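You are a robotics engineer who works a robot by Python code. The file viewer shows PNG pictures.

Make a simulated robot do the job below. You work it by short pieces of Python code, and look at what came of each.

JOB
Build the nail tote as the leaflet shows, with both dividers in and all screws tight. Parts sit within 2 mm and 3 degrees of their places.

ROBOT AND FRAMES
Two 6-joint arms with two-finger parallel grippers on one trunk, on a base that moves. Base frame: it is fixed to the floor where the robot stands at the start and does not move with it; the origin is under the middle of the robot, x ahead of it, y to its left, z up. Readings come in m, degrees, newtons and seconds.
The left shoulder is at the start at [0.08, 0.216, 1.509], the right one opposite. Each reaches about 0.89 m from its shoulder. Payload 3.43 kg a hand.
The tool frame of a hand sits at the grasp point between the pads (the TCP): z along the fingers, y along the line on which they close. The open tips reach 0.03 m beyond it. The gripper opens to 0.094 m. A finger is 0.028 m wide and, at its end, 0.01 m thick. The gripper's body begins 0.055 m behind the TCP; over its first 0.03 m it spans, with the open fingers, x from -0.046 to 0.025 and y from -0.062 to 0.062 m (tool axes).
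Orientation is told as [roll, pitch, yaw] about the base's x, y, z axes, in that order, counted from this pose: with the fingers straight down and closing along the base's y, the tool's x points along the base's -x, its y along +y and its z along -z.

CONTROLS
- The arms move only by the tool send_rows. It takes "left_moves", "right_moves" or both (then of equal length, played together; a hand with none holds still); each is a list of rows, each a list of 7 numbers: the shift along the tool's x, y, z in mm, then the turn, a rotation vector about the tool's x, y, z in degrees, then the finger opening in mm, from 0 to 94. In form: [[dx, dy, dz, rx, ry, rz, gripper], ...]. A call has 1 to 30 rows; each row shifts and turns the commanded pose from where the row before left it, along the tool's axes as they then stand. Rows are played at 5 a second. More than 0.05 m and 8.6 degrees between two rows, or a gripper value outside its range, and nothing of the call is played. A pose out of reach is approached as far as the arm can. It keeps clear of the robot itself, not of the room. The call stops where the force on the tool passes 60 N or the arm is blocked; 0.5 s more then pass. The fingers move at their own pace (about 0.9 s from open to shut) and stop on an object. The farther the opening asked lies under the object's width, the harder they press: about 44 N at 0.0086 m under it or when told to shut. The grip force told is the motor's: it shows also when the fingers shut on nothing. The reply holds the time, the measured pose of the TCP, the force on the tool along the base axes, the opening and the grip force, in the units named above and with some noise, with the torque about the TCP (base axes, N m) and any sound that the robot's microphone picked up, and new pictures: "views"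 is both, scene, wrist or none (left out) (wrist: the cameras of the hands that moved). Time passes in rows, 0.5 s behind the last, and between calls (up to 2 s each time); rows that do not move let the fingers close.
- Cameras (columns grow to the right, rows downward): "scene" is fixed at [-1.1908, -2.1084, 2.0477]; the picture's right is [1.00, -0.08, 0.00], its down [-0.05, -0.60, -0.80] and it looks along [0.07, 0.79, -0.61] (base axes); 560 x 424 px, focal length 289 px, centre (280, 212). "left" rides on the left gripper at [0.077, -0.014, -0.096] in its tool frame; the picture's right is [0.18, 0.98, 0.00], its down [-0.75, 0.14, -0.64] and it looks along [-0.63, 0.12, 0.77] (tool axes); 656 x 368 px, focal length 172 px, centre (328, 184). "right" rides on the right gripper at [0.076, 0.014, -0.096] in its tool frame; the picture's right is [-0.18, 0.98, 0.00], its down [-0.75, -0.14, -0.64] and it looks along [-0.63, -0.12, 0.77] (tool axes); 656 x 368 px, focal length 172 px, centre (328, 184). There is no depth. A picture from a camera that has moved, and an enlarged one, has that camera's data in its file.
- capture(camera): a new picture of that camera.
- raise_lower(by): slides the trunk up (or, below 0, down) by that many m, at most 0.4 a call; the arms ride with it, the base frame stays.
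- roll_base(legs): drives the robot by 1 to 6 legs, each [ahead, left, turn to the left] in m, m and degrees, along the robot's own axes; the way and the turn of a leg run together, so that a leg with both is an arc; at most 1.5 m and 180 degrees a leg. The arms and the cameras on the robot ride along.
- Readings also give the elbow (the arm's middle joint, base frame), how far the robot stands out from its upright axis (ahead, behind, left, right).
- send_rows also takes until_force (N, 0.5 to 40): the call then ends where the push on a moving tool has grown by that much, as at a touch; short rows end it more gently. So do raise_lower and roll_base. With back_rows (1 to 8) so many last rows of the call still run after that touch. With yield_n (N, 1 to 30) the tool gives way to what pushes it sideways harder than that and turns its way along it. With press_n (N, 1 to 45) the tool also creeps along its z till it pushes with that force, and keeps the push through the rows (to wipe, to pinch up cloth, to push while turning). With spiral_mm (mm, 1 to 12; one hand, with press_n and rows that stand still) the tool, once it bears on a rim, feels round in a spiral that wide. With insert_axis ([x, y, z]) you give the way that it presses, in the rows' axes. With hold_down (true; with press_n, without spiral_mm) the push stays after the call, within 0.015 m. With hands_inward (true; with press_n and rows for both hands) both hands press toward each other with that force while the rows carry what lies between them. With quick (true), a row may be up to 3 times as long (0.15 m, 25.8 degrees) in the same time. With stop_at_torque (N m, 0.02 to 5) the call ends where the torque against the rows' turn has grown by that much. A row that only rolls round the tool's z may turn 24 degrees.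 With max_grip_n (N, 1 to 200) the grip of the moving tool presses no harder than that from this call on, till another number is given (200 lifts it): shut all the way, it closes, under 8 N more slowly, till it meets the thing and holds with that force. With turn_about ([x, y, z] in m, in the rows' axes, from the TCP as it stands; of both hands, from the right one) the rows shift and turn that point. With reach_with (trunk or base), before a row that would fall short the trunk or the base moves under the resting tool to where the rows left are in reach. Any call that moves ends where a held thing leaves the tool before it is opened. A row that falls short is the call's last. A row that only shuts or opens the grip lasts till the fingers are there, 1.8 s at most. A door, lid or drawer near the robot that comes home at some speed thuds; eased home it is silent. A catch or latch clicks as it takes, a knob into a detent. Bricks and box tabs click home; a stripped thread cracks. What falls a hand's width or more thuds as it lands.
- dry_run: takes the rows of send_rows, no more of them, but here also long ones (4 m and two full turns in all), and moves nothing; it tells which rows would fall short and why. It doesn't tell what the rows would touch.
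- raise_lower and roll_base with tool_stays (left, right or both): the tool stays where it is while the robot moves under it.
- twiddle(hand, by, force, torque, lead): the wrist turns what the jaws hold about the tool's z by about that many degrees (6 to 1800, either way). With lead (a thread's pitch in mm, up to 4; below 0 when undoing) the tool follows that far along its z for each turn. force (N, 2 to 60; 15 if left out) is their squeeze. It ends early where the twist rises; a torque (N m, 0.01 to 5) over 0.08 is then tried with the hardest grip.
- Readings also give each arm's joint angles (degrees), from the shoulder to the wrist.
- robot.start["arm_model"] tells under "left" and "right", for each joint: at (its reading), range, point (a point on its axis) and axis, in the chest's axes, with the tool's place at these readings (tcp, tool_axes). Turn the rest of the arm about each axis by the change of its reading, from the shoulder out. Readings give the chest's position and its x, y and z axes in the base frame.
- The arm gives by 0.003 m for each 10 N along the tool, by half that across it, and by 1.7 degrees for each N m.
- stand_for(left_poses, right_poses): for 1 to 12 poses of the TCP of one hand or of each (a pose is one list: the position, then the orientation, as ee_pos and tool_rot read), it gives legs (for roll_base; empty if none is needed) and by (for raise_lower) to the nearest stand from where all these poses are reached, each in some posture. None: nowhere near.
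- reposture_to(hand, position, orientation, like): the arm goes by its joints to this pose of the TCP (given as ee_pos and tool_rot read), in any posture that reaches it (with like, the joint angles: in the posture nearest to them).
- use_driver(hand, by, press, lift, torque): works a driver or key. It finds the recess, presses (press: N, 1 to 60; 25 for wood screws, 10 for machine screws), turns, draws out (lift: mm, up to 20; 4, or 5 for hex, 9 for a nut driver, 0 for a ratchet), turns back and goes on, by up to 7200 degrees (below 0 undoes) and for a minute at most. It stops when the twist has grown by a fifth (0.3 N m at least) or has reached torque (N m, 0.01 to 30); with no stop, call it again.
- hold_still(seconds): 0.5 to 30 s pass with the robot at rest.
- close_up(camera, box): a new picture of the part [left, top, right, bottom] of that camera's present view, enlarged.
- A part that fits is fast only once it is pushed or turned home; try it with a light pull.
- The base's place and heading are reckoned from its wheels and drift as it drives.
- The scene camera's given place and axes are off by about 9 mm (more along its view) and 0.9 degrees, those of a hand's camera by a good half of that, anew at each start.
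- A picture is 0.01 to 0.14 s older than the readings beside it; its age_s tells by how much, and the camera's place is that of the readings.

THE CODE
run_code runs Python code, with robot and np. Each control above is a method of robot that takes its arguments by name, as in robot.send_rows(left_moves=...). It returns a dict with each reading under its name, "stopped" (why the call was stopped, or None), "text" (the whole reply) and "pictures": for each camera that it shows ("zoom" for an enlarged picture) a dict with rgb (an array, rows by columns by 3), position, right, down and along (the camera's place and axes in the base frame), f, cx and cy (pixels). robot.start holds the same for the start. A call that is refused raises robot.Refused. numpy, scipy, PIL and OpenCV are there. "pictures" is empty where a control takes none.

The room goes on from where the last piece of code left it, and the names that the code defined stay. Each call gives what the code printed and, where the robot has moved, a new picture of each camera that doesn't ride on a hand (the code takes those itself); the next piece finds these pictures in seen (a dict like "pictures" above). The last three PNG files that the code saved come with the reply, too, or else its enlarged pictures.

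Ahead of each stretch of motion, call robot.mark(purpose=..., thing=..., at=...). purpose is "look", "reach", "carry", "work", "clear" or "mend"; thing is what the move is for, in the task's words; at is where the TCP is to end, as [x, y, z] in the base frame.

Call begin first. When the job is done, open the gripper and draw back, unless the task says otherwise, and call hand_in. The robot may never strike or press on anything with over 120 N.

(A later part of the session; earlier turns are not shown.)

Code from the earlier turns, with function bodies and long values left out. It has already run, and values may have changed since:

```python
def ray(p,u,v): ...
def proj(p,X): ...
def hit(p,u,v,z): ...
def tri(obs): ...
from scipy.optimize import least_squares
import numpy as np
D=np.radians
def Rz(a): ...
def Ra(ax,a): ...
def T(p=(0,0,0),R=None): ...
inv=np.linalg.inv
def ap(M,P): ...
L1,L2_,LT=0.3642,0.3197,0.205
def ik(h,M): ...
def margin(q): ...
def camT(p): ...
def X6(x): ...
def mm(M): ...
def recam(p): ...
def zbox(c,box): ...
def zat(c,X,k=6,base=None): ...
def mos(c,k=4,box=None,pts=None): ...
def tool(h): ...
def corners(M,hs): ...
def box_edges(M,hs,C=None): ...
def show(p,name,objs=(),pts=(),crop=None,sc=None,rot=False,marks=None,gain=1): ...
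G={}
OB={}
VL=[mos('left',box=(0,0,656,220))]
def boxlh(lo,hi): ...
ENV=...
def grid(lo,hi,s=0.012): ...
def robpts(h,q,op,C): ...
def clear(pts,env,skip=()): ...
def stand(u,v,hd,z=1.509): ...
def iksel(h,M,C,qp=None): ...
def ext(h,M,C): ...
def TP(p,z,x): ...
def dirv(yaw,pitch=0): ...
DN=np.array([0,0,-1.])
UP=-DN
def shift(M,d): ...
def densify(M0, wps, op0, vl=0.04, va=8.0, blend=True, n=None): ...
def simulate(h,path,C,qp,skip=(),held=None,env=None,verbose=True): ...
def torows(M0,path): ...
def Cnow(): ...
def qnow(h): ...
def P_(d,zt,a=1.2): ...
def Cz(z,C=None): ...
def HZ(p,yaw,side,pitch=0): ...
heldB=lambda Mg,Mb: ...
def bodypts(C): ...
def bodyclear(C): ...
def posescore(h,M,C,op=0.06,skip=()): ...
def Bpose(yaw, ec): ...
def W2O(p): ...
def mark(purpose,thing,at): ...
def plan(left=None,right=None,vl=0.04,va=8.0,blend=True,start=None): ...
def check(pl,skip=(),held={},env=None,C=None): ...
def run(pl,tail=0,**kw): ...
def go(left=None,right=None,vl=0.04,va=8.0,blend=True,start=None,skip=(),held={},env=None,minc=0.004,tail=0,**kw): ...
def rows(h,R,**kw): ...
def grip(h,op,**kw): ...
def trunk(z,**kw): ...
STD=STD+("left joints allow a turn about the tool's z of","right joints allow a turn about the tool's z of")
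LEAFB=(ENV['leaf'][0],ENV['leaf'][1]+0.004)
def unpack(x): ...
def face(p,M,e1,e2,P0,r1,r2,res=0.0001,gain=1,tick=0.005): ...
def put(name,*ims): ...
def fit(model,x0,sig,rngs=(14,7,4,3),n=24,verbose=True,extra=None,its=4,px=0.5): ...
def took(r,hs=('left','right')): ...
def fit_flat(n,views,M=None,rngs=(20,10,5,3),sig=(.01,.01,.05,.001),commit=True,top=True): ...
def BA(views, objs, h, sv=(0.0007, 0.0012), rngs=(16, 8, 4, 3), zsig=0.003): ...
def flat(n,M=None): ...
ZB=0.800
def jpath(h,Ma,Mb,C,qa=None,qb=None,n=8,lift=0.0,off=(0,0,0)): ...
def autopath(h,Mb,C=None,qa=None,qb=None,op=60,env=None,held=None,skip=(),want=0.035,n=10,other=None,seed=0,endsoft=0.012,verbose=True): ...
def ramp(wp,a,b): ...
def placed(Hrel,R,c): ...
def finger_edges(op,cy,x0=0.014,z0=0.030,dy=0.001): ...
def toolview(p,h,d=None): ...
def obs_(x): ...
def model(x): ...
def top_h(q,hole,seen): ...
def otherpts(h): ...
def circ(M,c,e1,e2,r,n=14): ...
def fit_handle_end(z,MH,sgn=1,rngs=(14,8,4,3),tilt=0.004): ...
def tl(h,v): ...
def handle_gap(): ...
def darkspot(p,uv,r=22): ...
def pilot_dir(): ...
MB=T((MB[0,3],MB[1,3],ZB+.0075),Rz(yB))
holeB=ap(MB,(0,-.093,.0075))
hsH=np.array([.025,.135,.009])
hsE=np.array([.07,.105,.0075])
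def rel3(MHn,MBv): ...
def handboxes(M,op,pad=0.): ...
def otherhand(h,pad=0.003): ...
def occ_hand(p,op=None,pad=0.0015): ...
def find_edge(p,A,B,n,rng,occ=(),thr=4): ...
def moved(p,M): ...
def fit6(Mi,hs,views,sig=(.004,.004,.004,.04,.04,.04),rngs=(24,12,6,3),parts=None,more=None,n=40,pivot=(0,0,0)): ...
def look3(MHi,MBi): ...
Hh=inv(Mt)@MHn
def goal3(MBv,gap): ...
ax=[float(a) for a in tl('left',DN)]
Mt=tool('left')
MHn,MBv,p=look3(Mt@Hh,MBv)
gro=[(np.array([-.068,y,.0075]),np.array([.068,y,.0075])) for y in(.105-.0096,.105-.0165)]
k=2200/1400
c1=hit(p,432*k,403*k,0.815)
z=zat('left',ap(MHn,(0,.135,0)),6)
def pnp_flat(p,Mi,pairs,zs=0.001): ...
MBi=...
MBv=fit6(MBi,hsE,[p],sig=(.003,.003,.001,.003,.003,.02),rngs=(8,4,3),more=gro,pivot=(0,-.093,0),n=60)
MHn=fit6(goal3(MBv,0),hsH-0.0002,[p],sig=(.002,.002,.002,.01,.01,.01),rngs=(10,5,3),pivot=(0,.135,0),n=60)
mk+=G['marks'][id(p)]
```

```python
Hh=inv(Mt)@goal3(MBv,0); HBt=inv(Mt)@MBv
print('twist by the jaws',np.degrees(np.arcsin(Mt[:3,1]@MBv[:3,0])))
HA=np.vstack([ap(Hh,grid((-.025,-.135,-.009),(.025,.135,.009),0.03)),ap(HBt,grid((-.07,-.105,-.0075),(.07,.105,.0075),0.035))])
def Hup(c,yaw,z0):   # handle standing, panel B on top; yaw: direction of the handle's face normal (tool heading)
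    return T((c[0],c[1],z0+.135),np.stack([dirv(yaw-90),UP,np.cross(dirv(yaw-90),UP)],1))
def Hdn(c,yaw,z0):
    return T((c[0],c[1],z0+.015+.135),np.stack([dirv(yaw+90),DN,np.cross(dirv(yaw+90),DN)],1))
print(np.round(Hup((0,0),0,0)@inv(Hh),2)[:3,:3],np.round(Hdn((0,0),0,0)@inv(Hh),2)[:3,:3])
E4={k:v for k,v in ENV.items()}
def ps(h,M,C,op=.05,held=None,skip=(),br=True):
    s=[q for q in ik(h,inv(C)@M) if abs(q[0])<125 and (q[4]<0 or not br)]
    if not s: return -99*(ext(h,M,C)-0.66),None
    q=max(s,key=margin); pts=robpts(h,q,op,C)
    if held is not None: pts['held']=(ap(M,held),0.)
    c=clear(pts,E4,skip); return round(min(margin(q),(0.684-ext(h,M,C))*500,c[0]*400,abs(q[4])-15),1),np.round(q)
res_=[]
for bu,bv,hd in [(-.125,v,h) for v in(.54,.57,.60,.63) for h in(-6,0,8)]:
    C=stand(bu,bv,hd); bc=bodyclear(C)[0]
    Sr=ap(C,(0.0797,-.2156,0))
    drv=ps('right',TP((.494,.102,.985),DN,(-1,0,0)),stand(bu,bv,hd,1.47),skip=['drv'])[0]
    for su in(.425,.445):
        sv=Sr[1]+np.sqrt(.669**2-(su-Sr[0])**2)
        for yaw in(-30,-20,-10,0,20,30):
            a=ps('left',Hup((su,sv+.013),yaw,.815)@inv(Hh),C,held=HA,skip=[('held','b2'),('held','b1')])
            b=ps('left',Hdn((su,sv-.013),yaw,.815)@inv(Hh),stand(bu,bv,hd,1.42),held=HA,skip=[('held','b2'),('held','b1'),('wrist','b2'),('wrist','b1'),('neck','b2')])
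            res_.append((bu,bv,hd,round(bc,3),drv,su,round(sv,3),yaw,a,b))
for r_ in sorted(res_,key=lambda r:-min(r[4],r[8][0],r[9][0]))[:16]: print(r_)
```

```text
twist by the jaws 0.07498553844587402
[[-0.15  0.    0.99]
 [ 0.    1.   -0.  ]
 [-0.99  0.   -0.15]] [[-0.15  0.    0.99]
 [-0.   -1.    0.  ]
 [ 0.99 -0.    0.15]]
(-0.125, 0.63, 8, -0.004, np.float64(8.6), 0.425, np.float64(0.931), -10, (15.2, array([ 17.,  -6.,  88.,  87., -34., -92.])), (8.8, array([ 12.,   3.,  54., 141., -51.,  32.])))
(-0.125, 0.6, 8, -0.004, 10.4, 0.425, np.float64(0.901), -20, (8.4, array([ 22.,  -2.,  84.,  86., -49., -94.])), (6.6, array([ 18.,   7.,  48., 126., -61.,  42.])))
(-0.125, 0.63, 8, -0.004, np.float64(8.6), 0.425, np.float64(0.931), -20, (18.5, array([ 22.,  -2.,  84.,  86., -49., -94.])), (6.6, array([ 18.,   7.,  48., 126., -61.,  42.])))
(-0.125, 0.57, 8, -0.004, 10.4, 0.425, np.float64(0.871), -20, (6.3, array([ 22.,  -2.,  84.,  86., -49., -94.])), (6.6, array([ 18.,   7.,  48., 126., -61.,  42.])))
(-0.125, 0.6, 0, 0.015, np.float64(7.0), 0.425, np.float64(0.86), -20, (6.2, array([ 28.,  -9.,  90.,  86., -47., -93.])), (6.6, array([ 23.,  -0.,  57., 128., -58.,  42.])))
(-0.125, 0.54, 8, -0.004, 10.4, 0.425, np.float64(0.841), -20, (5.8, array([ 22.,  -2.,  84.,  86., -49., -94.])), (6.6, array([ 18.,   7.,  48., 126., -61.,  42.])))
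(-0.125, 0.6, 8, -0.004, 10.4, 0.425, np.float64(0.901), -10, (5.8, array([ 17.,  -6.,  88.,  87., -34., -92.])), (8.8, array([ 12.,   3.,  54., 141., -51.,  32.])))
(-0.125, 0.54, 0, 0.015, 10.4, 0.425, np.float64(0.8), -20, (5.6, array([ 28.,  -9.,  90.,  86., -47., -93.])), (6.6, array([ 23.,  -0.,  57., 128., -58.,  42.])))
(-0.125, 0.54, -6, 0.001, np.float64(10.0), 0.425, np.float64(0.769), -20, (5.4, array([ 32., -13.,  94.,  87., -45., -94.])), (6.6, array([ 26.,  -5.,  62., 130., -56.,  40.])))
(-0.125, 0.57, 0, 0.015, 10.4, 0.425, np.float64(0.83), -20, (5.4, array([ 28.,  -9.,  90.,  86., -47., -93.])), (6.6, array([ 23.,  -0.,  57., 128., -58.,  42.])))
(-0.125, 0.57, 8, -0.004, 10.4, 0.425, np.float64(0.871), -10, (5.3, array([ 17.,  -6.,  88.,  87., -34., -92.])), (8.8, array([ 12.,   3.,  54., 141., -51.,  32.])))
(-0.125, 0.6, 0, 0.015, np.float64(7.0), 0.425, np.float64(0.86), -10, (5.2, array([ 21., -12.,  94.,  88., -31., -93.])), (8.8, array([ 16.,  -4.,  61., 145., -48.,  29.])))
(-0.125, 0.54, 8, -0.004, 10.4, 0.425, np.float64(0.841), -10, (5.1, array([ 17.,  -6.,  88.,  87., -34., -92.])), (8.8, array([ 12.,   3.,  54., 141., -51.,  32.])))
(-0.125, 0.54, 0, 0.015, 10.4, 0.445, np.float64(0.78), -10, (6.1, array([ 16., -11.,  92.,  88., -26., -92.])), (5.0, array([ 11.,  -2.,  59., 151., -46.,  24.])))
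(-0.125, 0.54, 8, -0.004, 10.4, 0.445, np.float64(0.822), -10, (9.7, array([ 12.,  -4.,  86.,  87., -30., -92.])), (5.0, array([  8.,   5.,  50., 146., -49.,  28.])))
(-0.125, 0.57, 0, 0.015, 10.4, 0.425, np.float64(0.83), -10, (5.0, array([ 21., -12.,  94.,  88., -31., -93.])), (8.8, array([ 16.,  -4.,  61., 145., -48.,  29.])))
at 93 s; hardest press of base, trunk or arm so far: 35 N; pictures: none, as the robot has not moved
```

```python
def bodypts(C):
    Cb=C.copy(); z=C[2,3]; Cb[2,3]=0
    return {'wheel':(ap(Cb,[(0.116,0.2,0.11),(0.116,-0.2,0.11),(-0.223,0,0.11),(0.116,0,0.15),(-0.07,0.1,0.15),(-0.07,-0.1,0.15)]),0.112),
     'chest':(ap(Cb,[(a,b,z+c) for a,b in[(0.08,.216),(0.08,-.216),(-0.08,.2),(-0.08,-.2),(-.22,.1),(-.22,-.1),(0.06,0),(0.06,.1),(0.06,-.1)] for c in(0.03,0.12)]),0.085),
     'cable':(ap(Cb,np.vstack([np.linspace((0.171,s*0.137,0.24),(-0.045,s*0.14,z),40) for s in(1,-1)])),0.006)}
def drive(u,v,hd,held={},env=None,skip=(),minc=0.012,dry=False,**kw):
    C=Cnow(); z=C[2,3]; h0=np.degrees(np.arctan2(C[1,0],C[0,0])); th=D(hd-h0)
    d=Rz(h0).T@np.array([u-C[0,3],v-C[1,3],0])
    V=lambda a:np.eye(2) if abs(a)<1e-6 else np.array([[np.sin(a),-(1-np.cos(a))],[1-np.cos(a),np.sin(a)]])/a
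    w=np.linalg.solve(V(th),d[:2]); worst=(9,)
    for t in np.linspace(0,1,13):
        Ct=T(C[:3,3]+Rz(h0)@np.r_[V(th*t)@w*t,0],Rz(h0+np.degrees(th)*t)); cs=[bodyclear(Ct)]
        for h in('left','right'):
            pts=robpts(h,qnow(h),G['r'][h+'_grip_width'],Ct)
            if h in held: pts['held']=(ap(Ct@inv(C)@tool(h),held[h]),0.)
            cs.append(clear(pts,env or ENV,skip)+(h,))
        for c in cs:
            if c[0]<worst[0]: worst=c+(round(t,2),)
    print('drive leg',np.round(w,3),round(np.degrees(th),1),'chord',np.round(d[:2],3),'worst',worst)
    if dry: return
    if worst[0]<minc: raise RuntimeError('drive not safe')
    r=took(robot.roll_base(legs=[[float(w[0]),float(w[1]),float(np.degrees(th))]],**kw)); print('   base now',mm(Cnow())); return r
def reloc(views,names,rngs=(20,10,5,3),apply=True):
    EL=[[(ap(OB[n][0],a),ap(OB[n][0],b)) for n in names for a,b in box_edges(*OB[n],p['position']) if max(a[2],b[2])>0] for p in views]
    c=Cnow()[:3,3]*[1,1,0]+[0.4,0,0]
    f=lambda x:T(c)@T((x[0],x[1],0),Rz(np.degrees(x[2])))@T(-c)
    def model(x):
        E=[]
        for i,(p,el) in enumerate(zip(views,EL)):
            q=moved(p,f(x)@camT(p)@X6(x[3+6*i:9+6*i])); oc=[(f(x)@M,h_) for M,h_ in p.get('occ',[])]+[LEAFB]; E+=[(q,a,b,oc) for a,b in el]
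        return E
    x,sd=fit(model,np.zeros(3+6*len(views)),[.01,.01,.015]+([.0007]*3+[.0015]*3)*len(views),rngs); model(x)
    print('reloc',np.round(x[:3]*[1000,1000,57.3],2),'sd',np.round(sd[:3]*[1000,1000,57.3],2))
    if apply:
        G['WO']=f(x)@G['WO']
        for p in views: p['WO']=G['WO'].copy(); recam(p); p['occ']=[(f(x)@M,h_) for M,h_ in p.get('occ',[])]
mark('carry','handle with end panel',(0.42,0.85,1.03))
trunk(1.509)
drive(-0.125,0.585,0,held={'left':HA})
p=mos('right',box=(0,0,656,280)); p['occ']=occ_hand(p)
show(p,'a.png',['endA','side2','holder','bench1','bench2'],crop=(0,0,2624,1200))
```

```text
t 95.4 stopped: None | chest z 1.5083
   left tcp [ 532.8 1115.6 1004.2] F [-0.1 -0.3 -2.8] Tq [-0.12 -0.11  0.01] w 49.4 g 43.7 q [   6.   23.   33. -119.  -67.  -46.]
   right tcp [ 469.8  700.  1208.4] F [0.2 0.6 0.6] Tq [-0.01 -0.01 -0.02] w 49.9 g 0.0 q [ -23.   38.   88.    1. -111.   -4.]
   > hardest press of base, trunk or arm so far: 35 N
   > stops so far: 1
drive leg [ 0.036 -0.231] 12.6 chord [ 0.061 -0.225] worst (0.018, ('held', 'wall'), 'left', np.float64(0.0))
t 97.7 stopped: None | chest z 1.5093
   left tcp [ 463.9 1020.4 1006.3] F [ 0.6  0.6 -4.1] Tq [-0.17 -0.11  0.  ] w 49.4 g 43.6 q [   6.   22.   33. -119.  -67.  -46.]
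   right tcp [ 490.7  600.  1209.2] F [-0.3 -0.1  0.1] Tq [-0.01 -0.01 -0.02] w 49.9 g 0.1 q [ -23.   38.   88.    1. -111.   -4.]
   > hardest press of base, trunk or arm so far: 35 N
   > stops so far: 1
   base now [-125.92  582.58 1509.3     0.1     0.04   -0.06]
at 98 s; hardest press of base, trunk or arm so far: 35 N; pictures: scene, a.png
```

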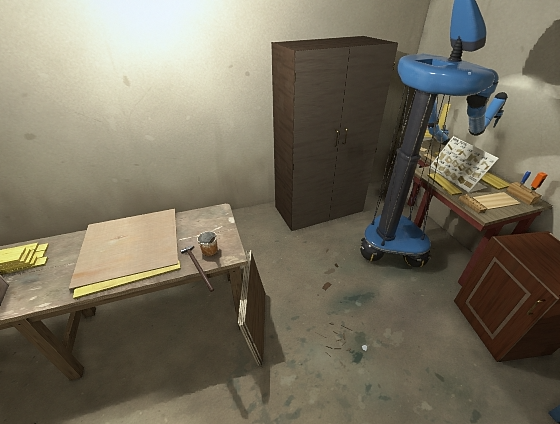

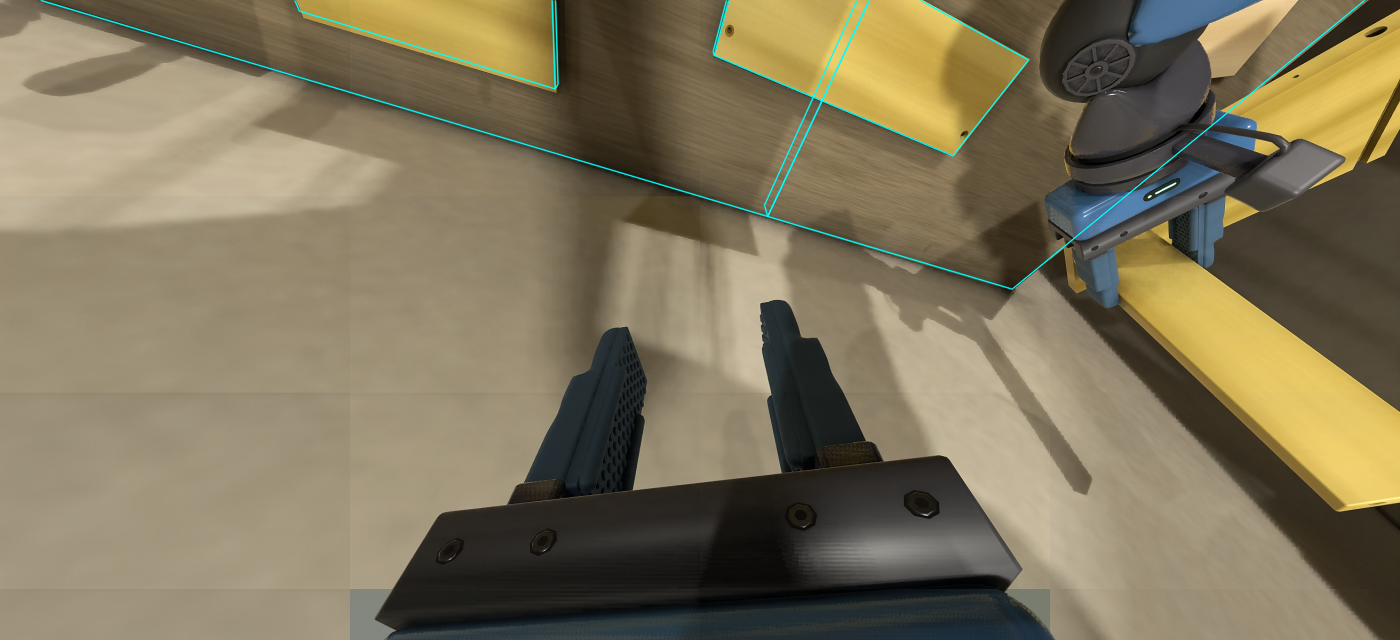

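```python
STD=STD+('stops so far','hardest press of base, trunk or arm so far','left_mean force','right_mean force')
reloc([p],['side2'])
C=Cnow(); Sr=ap(C,(0.0797,-.2156,0)); su=0.425; sv=Sr[1]+np.sqrt(.669**2-(su-Sr[0])**2); print(Sr,sv)
yaw4=-20
MH4=Hup((su,sv),yaw4,.815); MH4=shift(MH4,np.r_[su,sv,0]-ap(MH4,(.013,0,0))*[1,1,0]); M4=MH4@inv(Hh); print(ap(MH4,(.013,.135,0)))
M4p=shift(M4,(0,0,0.065))
E2={**ENV,'s2':OB['side2'],'d1':OB['div1'],'d2':OB['div2']}
Mdr=TP((.490,.102,1.085),DN,(-1,0,0)); qr=iksel('right',Mdr,C,qnow('right')); print(qr)
oth={k:(Q[::max(1,len(Q)//14)],r+(0.01 if r==0 else 0)) for k,(Q,r) in robpts('right',qr,.05,C).items()}
qb=[q for q in ik('left',inv(C)@M4p) if q[4]<0][0]; print(qb,qnow('left'))
wpL=autopath('left',M4p,qb=qb,env=E2,op=50,held=HA,other=oth,n=16,endsoft=0.02,want=0.04)
wpR=autopath('right',Mdr,env=E2,op=70,n=8)
M0={h:tool(h) for h in('left','right')}
PL=densify(M0['left'],wpL,0); PR=densify(M0['right'],ramp(wpR,50,76),50); PR=PR+[PR[-1]]*(len(PL)-len(PR))
pl=(M0,{'left':PL,'right':PR}); S=check(pl,held={'left':HA},env=E2)
print([np.round(M[:3,3],2).tolist() for M,_ in PL[::3]]); print([np.round(q).tolist() for q in S['left']['qs'][::4]])
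```

```text
fit n 67 median px 0.06 inliers 0.99
reloc [ 0.57  0.81 -0.08] sd [0.98 0.9  0.09]
[-0.0462  0.3681  1.5089] 0.8430526333657369
[0.425  0.8431 1.085 ]
[ 26.2779  44.2777  55.1199  -0.0694 -99.3159 -26.434 ]
[ 26.9518  -9.7651 103.0536  75.4388 -48.2276 -77.7328] [   6.3   22.5   32.8 -119.   -67.   -46.4]
autopath cost 0.655 [ -9.  -6.  33. -19.   4.  18.  -2.  -0.  -4.  -5.   2.  -9.] ends 0.059 0.065
autopath cost 0.594 [ 4. -7. 10.  4. -5. -2. -2. -0. -1. -1.  2.  3.] ends 0.086 0.028
left 25 rows; margin 34.3 (0, array([   6.,   21.,   36., -116.,  -66.,  -46.])) max step 13 ext 0.669 clear (0.042, ('held', 'b2'), 8) end q [ 27. -10. 103.  75. -48. -78.]
right 25 rows; margin 4.0 (0, array([ -22.,   38.,   88.,    1., -111.,   -4.])) max step 6 ext 0.637 clear (0.0292, ('fing', 'drv'), 14) end q [ 26.  44.  55.  -0. -99. -26.]
   arms apart (0.2486, ('upper', 'upper'), 0)
[[0.46, 1.02, 1.01], [0.46, 1.01, 1.03], [0.45, 1.0, 1.05], [0.44, 0.99, 1.06], [0.44, 0.97, 1.07], [0.44, 0.94, 1.08], [0.43, 0.9, 1.09], [0.42, 0.87, 1.1], [0.41, 0.86, 1.1]]
[[6.0, 21.0, 36.0, -116.0, -66.0, -46.0], [4.0, 11.0, 68.0, -89.0, -57.0, -49.0], [5.0, 5.0, 88.0, -64.0, -55.0, -47.0], [9.0, 1.0, 101.0, -38.0, -54.0, -43.0], [13.0, -3.0, 110.0, -7.0, -54.0, -43.0], [20.0, -6.0, 112.0, 32.0, -52.0, -53.0], [27.0, -10.0, 103.0, 75.0, -48.0, -78.0]]
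at 98 s; hardest press of base, trunk or arm so far: 35 N; pictures: none, as the robot has not moved
```

```python
Mt=tool('left'); MHc=Mt@Hh; y0=np.degrees(np.arctan2(-MHc[1,2],-MHc[0,2])); print(y0)
su=0.412; sv=Sr[1]+np.sqrt(.669**2-(su-Sr[0])**2); yaw4=25
MH4=Hup((su,sv),yaw4,.815); MH4=shift(MH4,np.r_[su,sv,0]-ap(MH4,(.013,0,0))*[1,1,0]); M4=MH4@inv(Hh); M4p=shift(M4,(0,0,0.06)); print(M4[:3,3],ap(MH4,[(-.025,0,.009),(.025,0,-.009)]))
def rollpose(pos,yaw,roll):
    R=Ra(dirv(yaw),roll)@Hdn((0,0),yaw,0)[:3,:3]; return T(pos,R@inv(Hh)[:3,:3])
for sg in(1,-1):
    wp=[rollpose((0.425,0.975,1.05),42,sg*15),rollpose((0.395,0.93,1.09),30,sg*55),rollpose((0.385,0.90,1.10),27,sg*100),rollpose((0.385,0.875,1.10),25,sg*145),M4p]
    PL=densify(Mt,wp,0); s=simulate('left',PL,C,qnow('left'),held=HA,env=E2)
    if s and s['margin']>0: PLg=PL
print([round(float(abs((M@Hh)[2,2])),2) for M,_ in PLg])
PR=densify(M0['right'],ramp(wpR,50,76),50); PR=PR+[PR[-1]]*(len(PLg)-len(PR))
pl=(M0,{'left':PLg,'right':PR}); S=check(pl,held={'left':HA},env=E2)
```

```text
60.58856556766592
[0.3855 0.8577 1.0318] [[0.3878 0.8862 0.95  ]
 [0.4252 0.8485 0.95  ]]
left 25 rows; margin -114.3 (24, array([  -6.,  -17.,  108.,  -72.,  -33., -286.])) max step 21 ext 0.661 clear (0.016, ('cam', 'leaf'), 17) end q [  -6.  -17.  108.  -72.  -33. -286.]
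left 25 rows; margin 38.6 (22, array([ -6., -17., 108., -72., -35.,  62.])) max step 16 ext 0.659 clear (0.0294, ('body', 'leaf'), 24) end q [ -6. -17. 108. -72. -33.  74.]
[0.01, 0.01, 0.01, 0.01, 0.02, 0.02, 0.02, 0.01, 0.0, 0.0, 0.0, 0.01, 0.0, 0.0, 0.0, 0.0, 0.0, 0.0, 0.0, 0.0, 0.0, 0.0, 0.0, 0.0, 0.0]
left 25 rows; margin 38.6 (22, array([ -6., -17., 108., -72., -35.,  62.])) max step 16 ext 0.659 clear (0.0294, ('body', 'leaf'), 24) end q [ -6. -17. 108. -72. -33.  74.]
right 25 rows; margin 4.0 (0, array([ -22.,   38.,   88.,    1., -111.,   -4.])) max step 6 ext 0.637 clear (0.0292, ('fing', 'drv'), 14) end q [ 26.  44.  55.  -0. -99. -26.]
   arms apart (0.2542, ('upper', 'upper'), 0)
at 98 s; hardest press of base, trunk or arm so far: 35 N; pictures: none, as the robot has not moved
```

```python
mark('carry','handle with end panel',M4)
run(pl)
p=mos('left',box=(0,0,656,300)); p['occ']=occ_hand(p); Mt=tool('left')
show(p,'a.png',[(Mt@Hh,hsH),(Mt@HBt,hsE)],crop=(300,0,2400,1200))
pd=mos('right',box=(0,0,656,280)); pd['occ']=occ_hand(pd)
show(pd,'b.png',['endA','holder','bottom'],crop=(500,0,2400,1000))
```

```text
t 104.2 stopped: None | chest z 1.5082
   left tcp [ 384.2  855.1 1093.2] F [ 0.5 -0.7 -3.8] Tq [0.09 0.18 0.  ] w 49.4 g 43.8 q [ -7. -17. 109. -71. -34.  73.]
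   right tcp [ 490.1   99.7 1082.7] F [ 0.4 -0.4 -0.8] Tq [ 0.01  0.01 -0.01] w 75.8 g 0.1 q [ 27.  45.  53.   0. -99. -27.]
at 104 s; hardest press of base, trunk or arm so far: 35 N; pictures: scene, a.png, b.png
```

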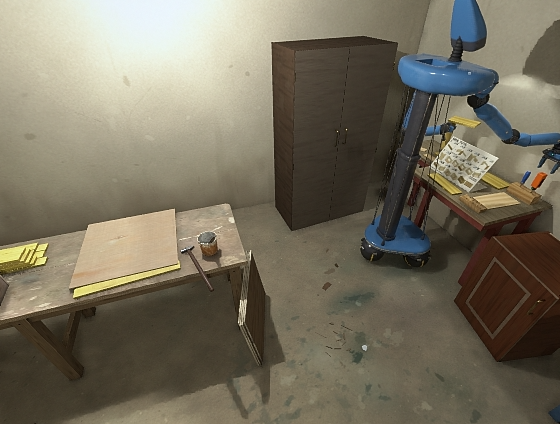

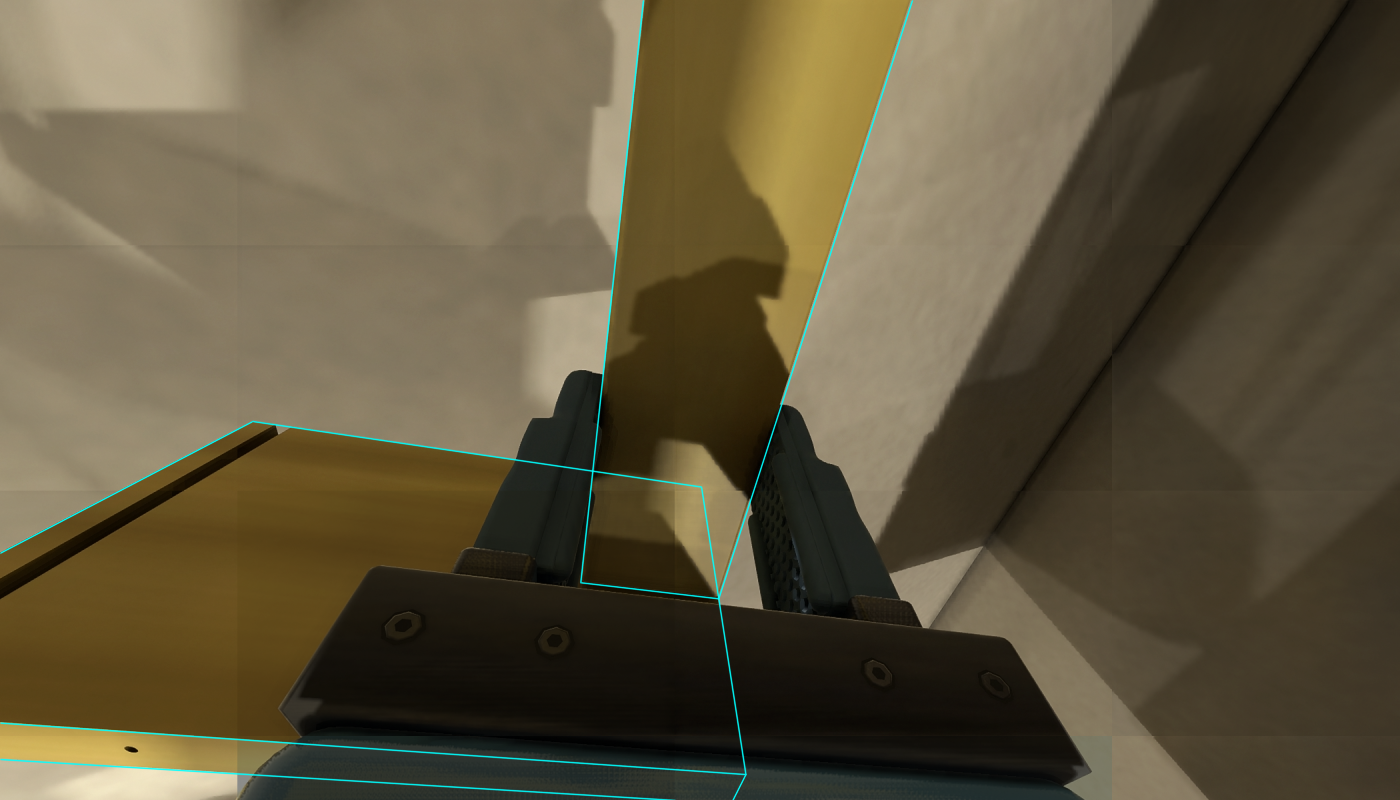

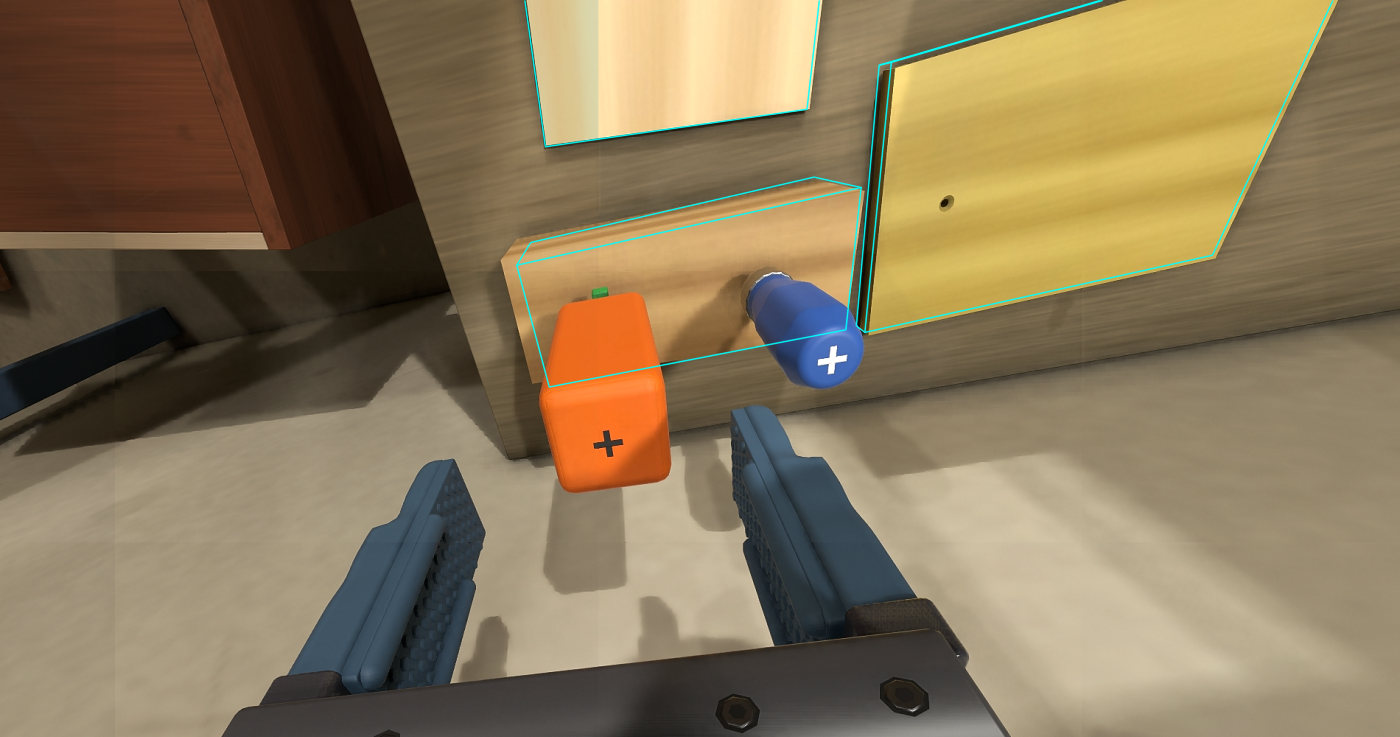

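```python
reloc([pd],['bottom'],rngs=(8,4,3))
DRVB=[boxlh((0.468,0.076,0.87),(0.518,0.126,1.035)),boxlh((0.474,0.168,0.87),(0.512,0.205,1.003))]
pd['occ']=pd['occ']+DRVB
fit_flat('endA',[pd],rngs=(12,6,3))
recam(VL[0]); v0=VL[0]; v0['occ']=occ_hand(v0,.094)+[LEAFB]+DRVB
def hold_(x): return T((0.495+x[0],0.146+x[1],ZB+0.035+x[5]),Rz(np.degrees(x[2]))),np.array([.035+x[3],.095+x[4],.035+x[5]])
def model(x):
    M,hs=hold_(x); return [(pd,ap(M,np.sign(a)*hs),ap(M,np.sign(b)*hs),pd['occ']) for a,b in box_edges(*hold_(np.zeros(6)),pd['position'])]
xh,sd=fit(model,np.zeros(6),[.003,.003,.01,.002,.005,.001],rngs=(16,8,4,3)); OB['holder']=hold_(xh); print(mm(OB['holder'][0]),OB['holder'][1]*2000)
z=zat('right',(0.494,0.1015,1.02),4)
kk=1900/1400
print(tri([(pd,500+608*kk,444*kk),(v0,95,858)]),tri([(pd,500+832*kk,360*kk),(v0,353,801)]))
sc_=zbox('scene',[505,165,555,210]); print(tri([(pd,500+608*kk,444*kk),(sc_,809/2,161/2)]))
Mdv=T((0.494,0.1015,1.028-.06)); show(z,'a.png',[(Mdv,(.02,.02,.06))]); show(pd,'b.png',['endA','holder','bottom'],crop=(1000,0,2400,700))
```

```text
fit n 31 median px 0.01 inliers 1.00
reloc [-1.49 -1.12  0.21] sd [1.18 0.93 0.1 ]
fit n 76 median px 0.04 inliers 1.00
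endA [483.58 379.97 807.7    0.     0.     2.19] moved [1.73 2.07 0.35 0.2 ] sd [0.04 0.08 0.03 0.1 ]
fit n 101 median px 0.10 inliers 0.88
[494.06 145.69 834.74   0.     0.    -1.53] [ 70.0815 190.1159  69.4824]
(array([0.4936, 0.1022, 1.0268]), [0.2, 0.2]) (array([0.4917, 0.185 , 0.9968]), [0.1, 0.1])
(array([0.493 , 0.1021, 1.0289]), [0.4, 0.4])
at 104 s; hardest press of base, trunk or arm so far: 35 N; pictures: a.png, b.png
```

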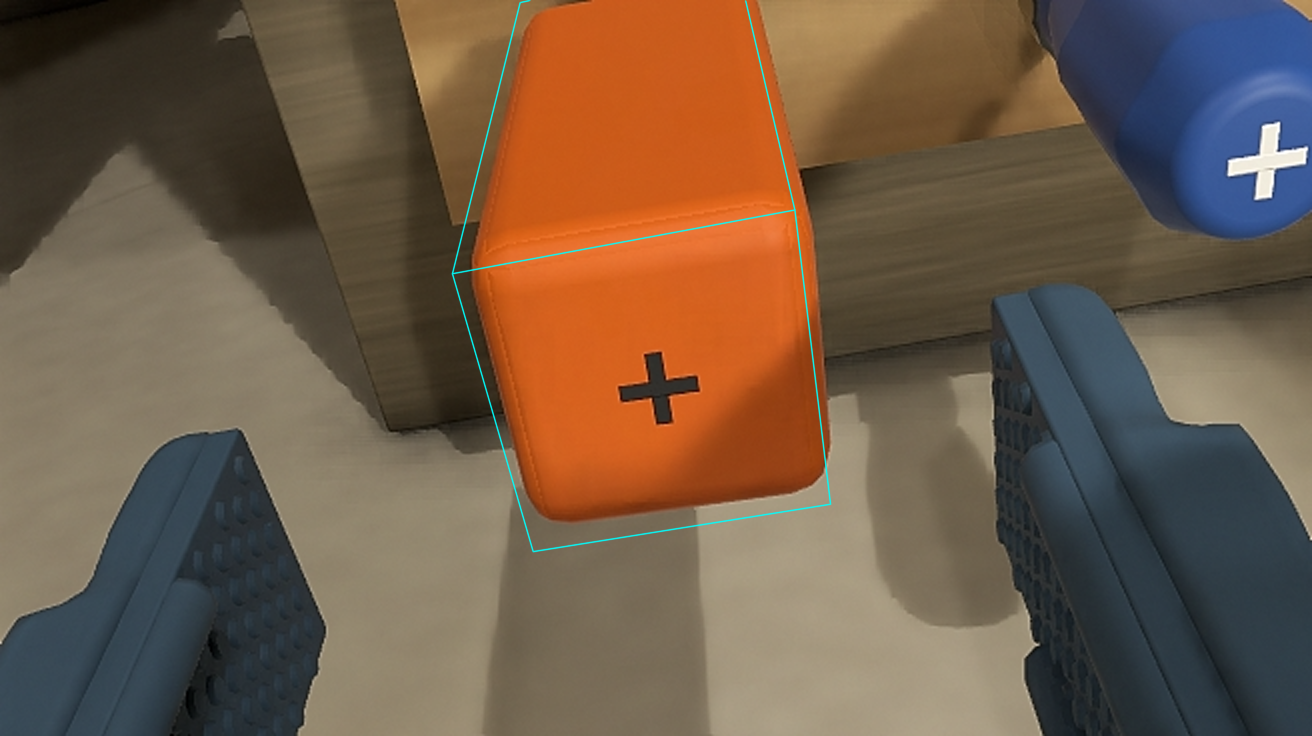

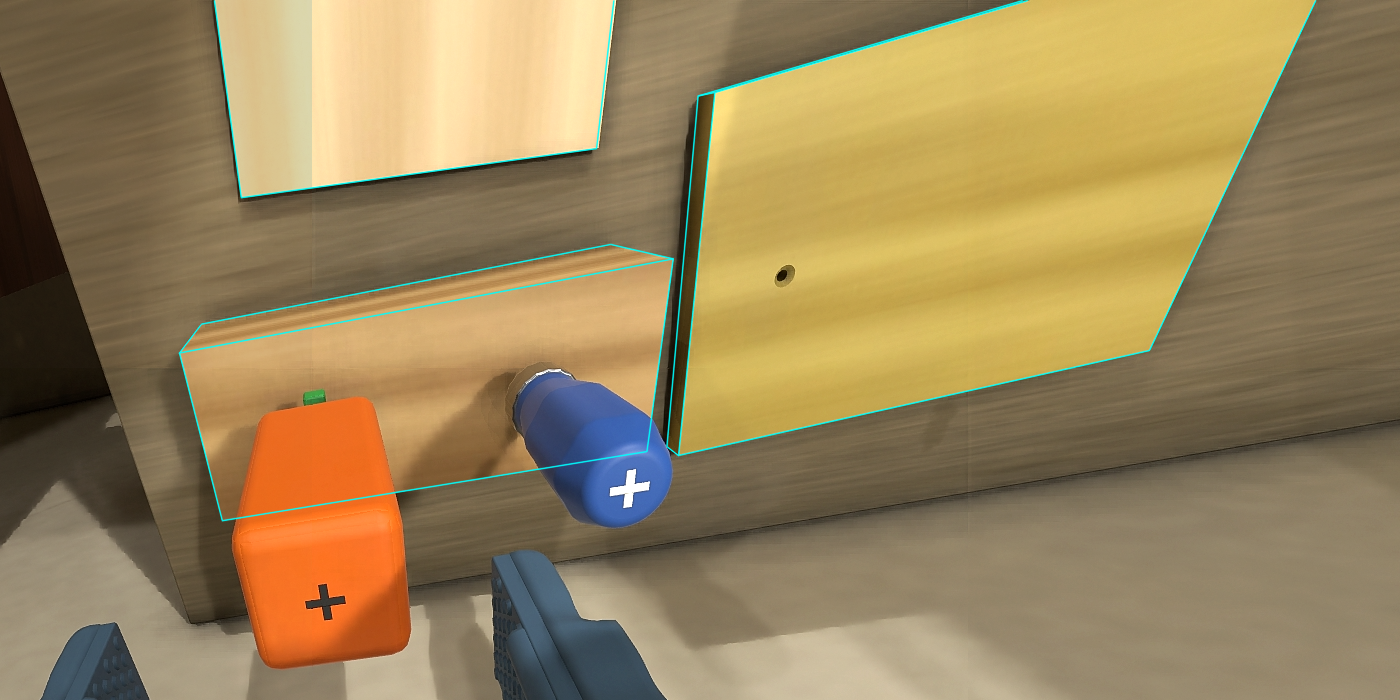

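```python
dtop=hit(pd,500+608*kk,444*kk,1.0272); print(dtop)
Mgd=TP(dtop+[0,0,-0.052],DN,dirv(178.5))
mark('reach','electric driver',Mgd)
go(right=[(shift(Mgd,(0,0,0.075)),66),(shift(Mgd,(0,0,0.032)),60)],vl=0.025,skip=[('fing','drv'),('body','drv')])
z=zat('right',ap(tool('right'),(0,0,-0.0)),3); show(z,'a.png',[(T(dtop-[0,0,.0575],Rz(-1.5)),(.02,.02,.0575))],pts=[dtop])
print(ap(inv(tool('right')),dtop))
```

```text
[0.4937 0.1023 1.0272]
right 5 rows; margin 18.2 (0, array([ 26.,  45.,  52.,   0., -97., -26.])) max step 6 ext 0.672 clear (0.0205, ('fing', 'blue'), 4) end q [ 26.  48.  34.   0. -82. -25.]
   arms apart (0.3152, ('upper', 'upper'), 0)
t 106.3 stopped: None | chest z 1.5082
   right tcp [ 492.7  100.8 1008.6] F [ 0.2 -0.6  0. ] Tq [-0.03  0.01 -0.04] w 60.1 g 0.0 q [ 26.  47.  36.   0. -83. -25.]
[-0.0009  0.0015 -0.0186]
at 106 s; hardest press of base, trunk or arm so far: 35 N; pictures: scene, a.png
```

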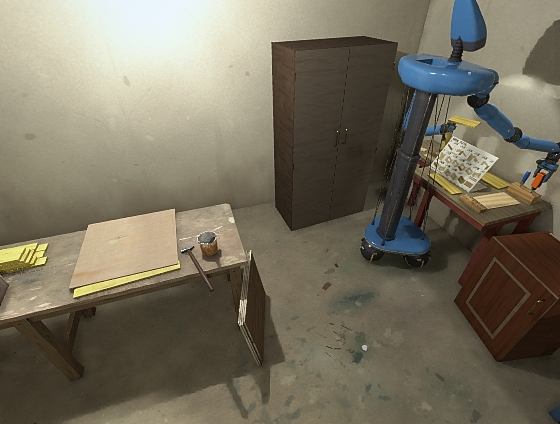

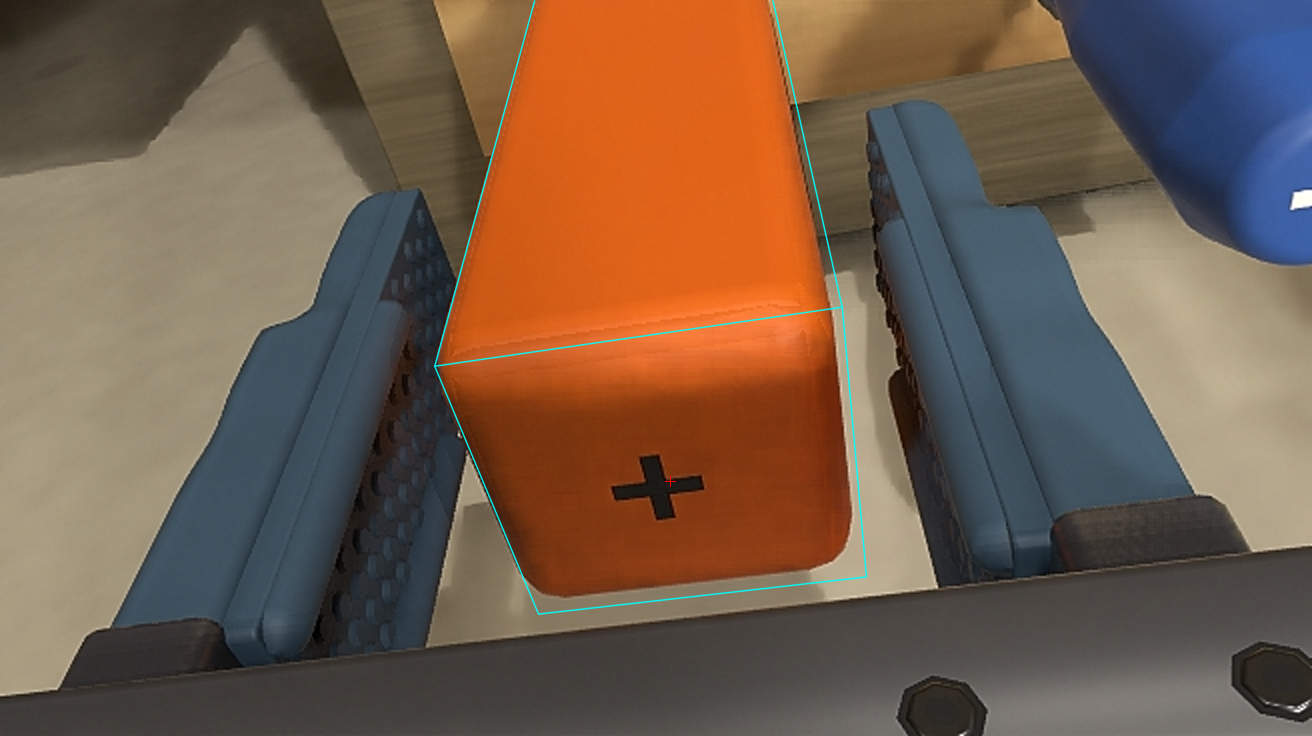

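```python
trunk(G['r']['chest position'][2]-0.033,until_force=6)
rows('right',[[-1.3,0.2,0,0,0,0,60],[0,0,0,0,0,0,50]])
grip('right',0)
G['drv_grip']=tool('right').copy()
z=zat('right',ap(tool('right'),(0,0,0.04)),2); show(z,'a.png')
```

```text
t 109.1 stopped: None | chest z 1.4771
   left tcp [ 381.8  852.9 1061.8] F [ 0.1 -0.2 -3.6] Tq [ 0.12  0.12 -0.03] w 49.4 g 43.5 q [ -7. -17. 109. -71. -34.  73.]
   right tcp [491.9 103.  975.2] F [ 0.1 -0.3  1.1] Tq [ 0.02 -0.    0.  ] w 60.1 g 0.0 q [ 26.  47.  35.   0. -82. -25.]
t 110.0 stopped: None | chest z 1.4771
   right tcp [493.4 101.1 975.7] F [-0.1 -0.3  0.3] Tq [0.01 0.01 0.  ] w 50.0 g 0.0 q [ 26.  48.  34.   0. -82. -25.]
t 111.3 stopped: None | chest z 1.4771
   right tcp [492.8 102.5 976.1] F [ 1.1 -1.1  1.8] Tq [-0.07 -0.08  0.  ] w 46.2 g 44.3 q [ 26.  47.  36.   0. -82. -25.]
at 111 s; hardest press of base, trunk or arm so far: 35 N; pictures: scene, a.png
```

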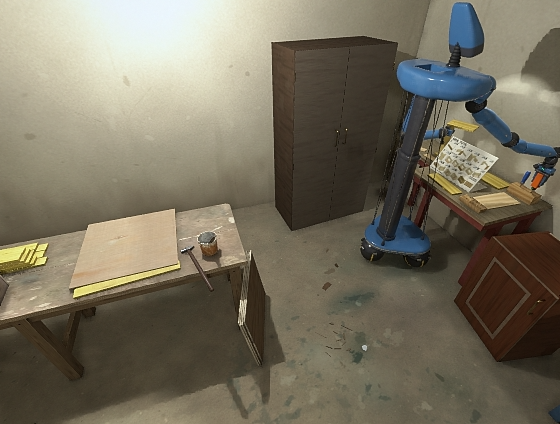

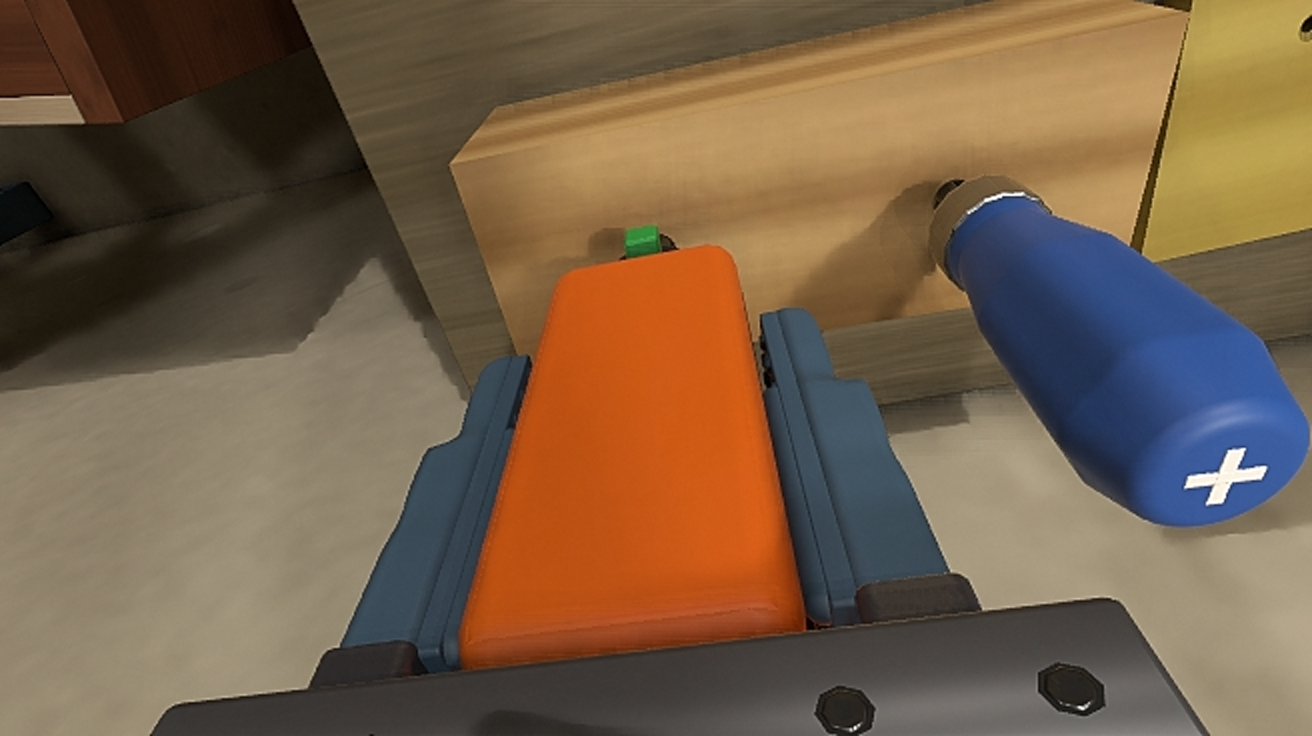

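```python
mark('carry','electric driver',(0.08,0.227,1.03))
trunk(1.509)
Mt=tool('right'); go(right=[shift(Mt,(0,0,0.065))],vl=0.025,skip=['drv'])
Mt=tool('right'); z=zat('right',ap(Mt,(0,0,0.14)),6); show(z,'a.png',pts=[ap(Mt,(0,0,a)) for a in(.14,.15,.16,.17)],gain=1.2)
s_=zat('scene',ap(Mt,(0,0,0.11)),6); show(s_,'b.png',pts=[ap(Mt,(0,0,a)) for a in(.14,.15,.16,.17)])
```

```text
t 112.4 stopped: None | chest z 1.5075
   left tcp [ 382.5  854.3 1092.3] F [ 0.2 -0.4 -3.9] Tq [0.15 0.18 0.02] w 49.4 g 43.5 q [ -7. -17. 109. -71. -34.  73.]
   right tcp [ 494.2  102.7 1004.6] F [-0.2  0.6 -3.6] Tq [ 0.04 -0.01 -0.02] w 46.2 g 43.7 q [ 26.  47.  36.   0. -83. -25.]
right 4 rows; margin 18.9 (3, array([ 26.,  45.,  51.,   0., -96., -25.])) max step 6 ext 0.667 clear (0.0511, ('fing', 'blue'), 0) end q [ 26.  45.  51.   0. -96. -25.]
   arms apart (0.3152, ('upper', 'upper'), 0)
t 113.7 stopped: None | chest z 1.5075
   right tcp [ 493.6  103.  1071.7] F [-0.4 -0.1 -3.5] Tq [ 0.04 -0.01 -0.04] w 46.2 g 43.4 q [ 26.  45.  52.   0. -97. -25.]
at 114 s; hardest press of base, trunk or arm so far: 35 N; pictures: scene, a.png, b.png
```

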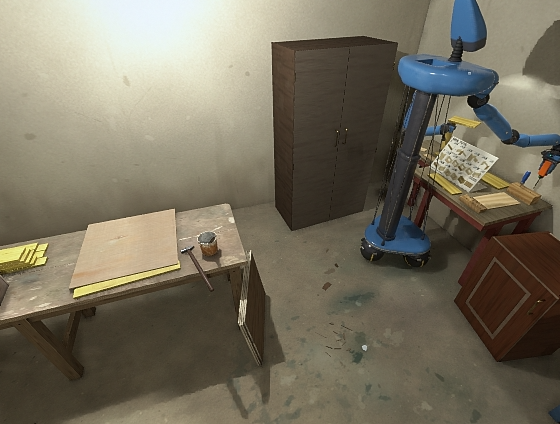

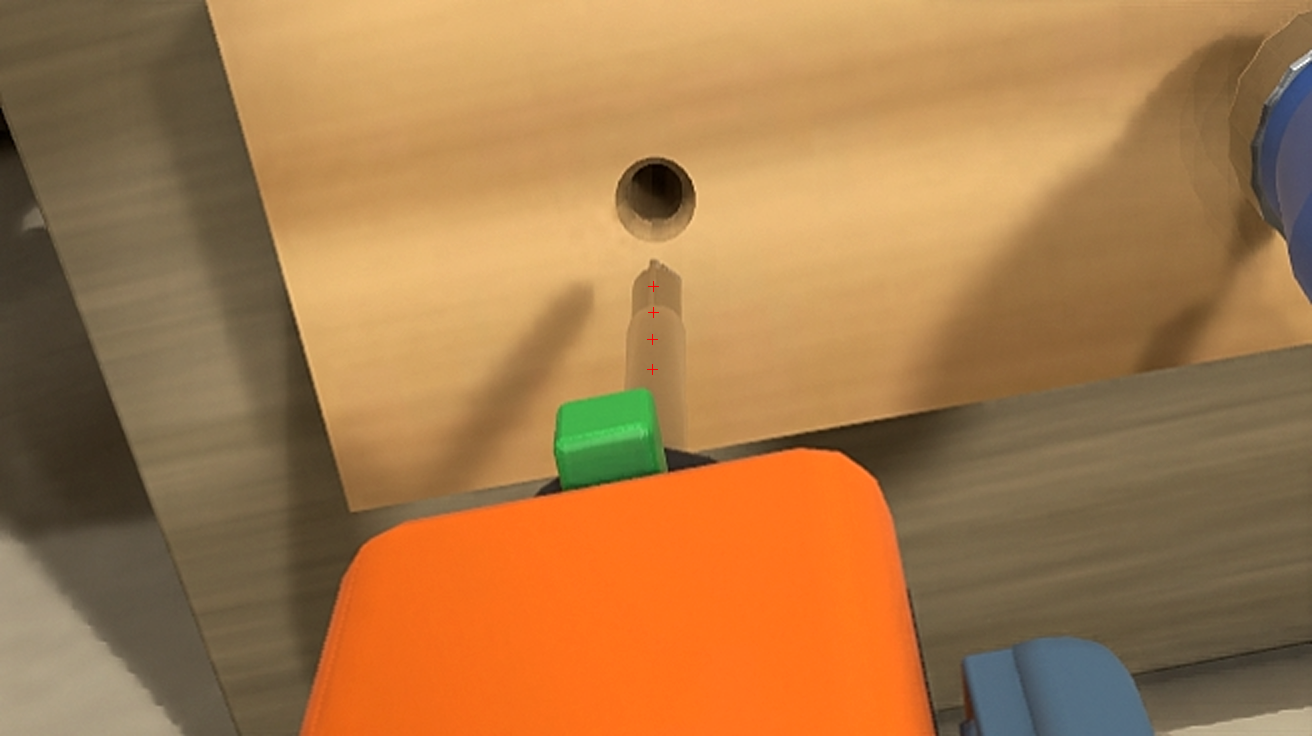

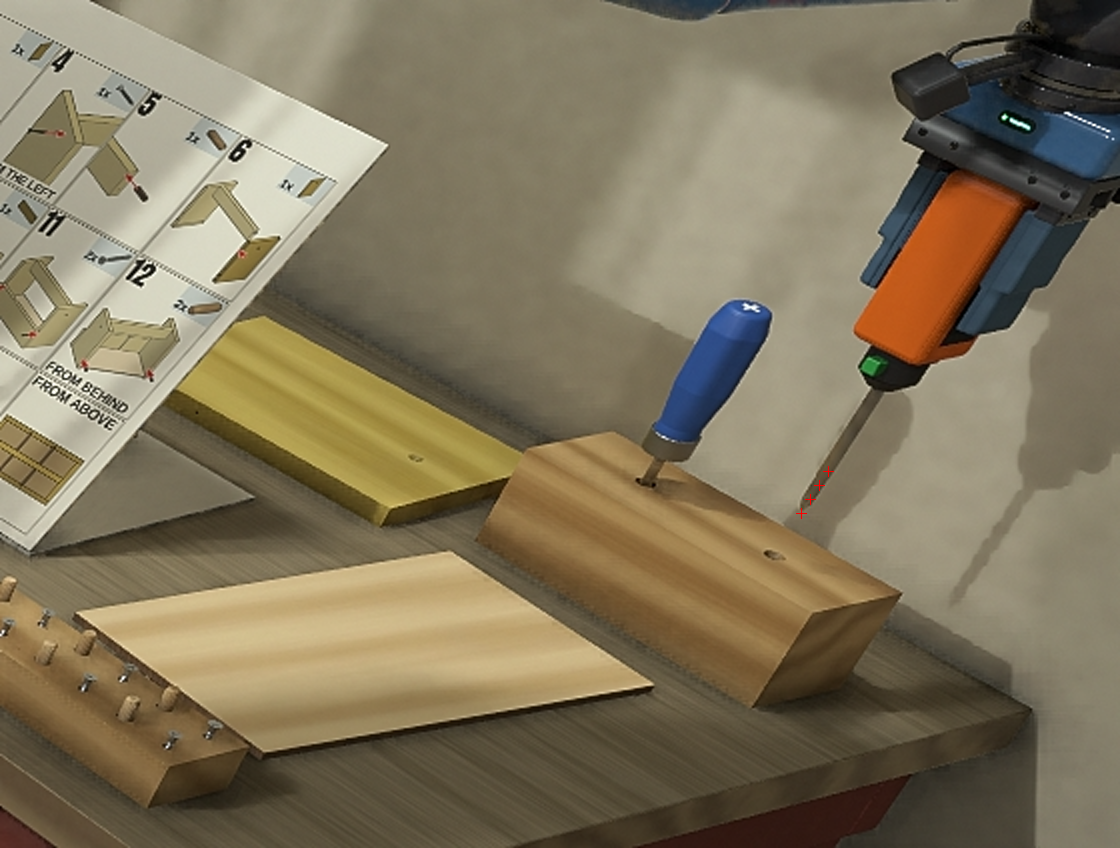

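```python
def intool(p,u,v,z,h='right'):
    Mt=p['WO']@p['toolO']; d=Mt[:3,:3].T@ray(p,u,v); c=ap(inv(Mt),p['position']); return c+d*(z-c[2])/d[2]
holeD=hit(z,656/2,199/2,0.8695); print('hole',holeD,'in tool',ap(inv(Mt),holeD)*1000)
for zz in(.165,.17,.175,.18): print(zz,intool(z,654/2,260/2,zz)*1000)
# scene: shift the picture by the offset seen at the hole
off=np.array([773/2,554/2])-proj(s_,holeD); print(off)
print(tri([(z,654/2,260/2),(s_,801/2-off[0],513/2-off[1])]),ap(inv(Mt),tri([(z,654/2,260/2),(s_,801/2-off[0],513/2-off[1])])[0])*1000)
show(s_,'b.png',crop=(370,170,490,300),sc=6,gain=1.2)
```

```text
hole [0.4927 0.1037 0.8695] in tool [  1.77     0.5908 202.1998]
0.165 [  4.5081   0.9575 165.    ]
0.17 [  3.1038   0.6732 170.    ]
0.175 [  1.6996   0.389  175.    ]
0.18 [  0.2953   0.1047 180.    ]
[ 1.4012 -2.1546]
(array([0.4922, 0.1031, 0.8996]), [0.6, 0.6]) [  2.1422   0.0225 172.1216]
at 114 s; hardest press of base, trunk or arm so far: 35 N; pictures: b.png
```

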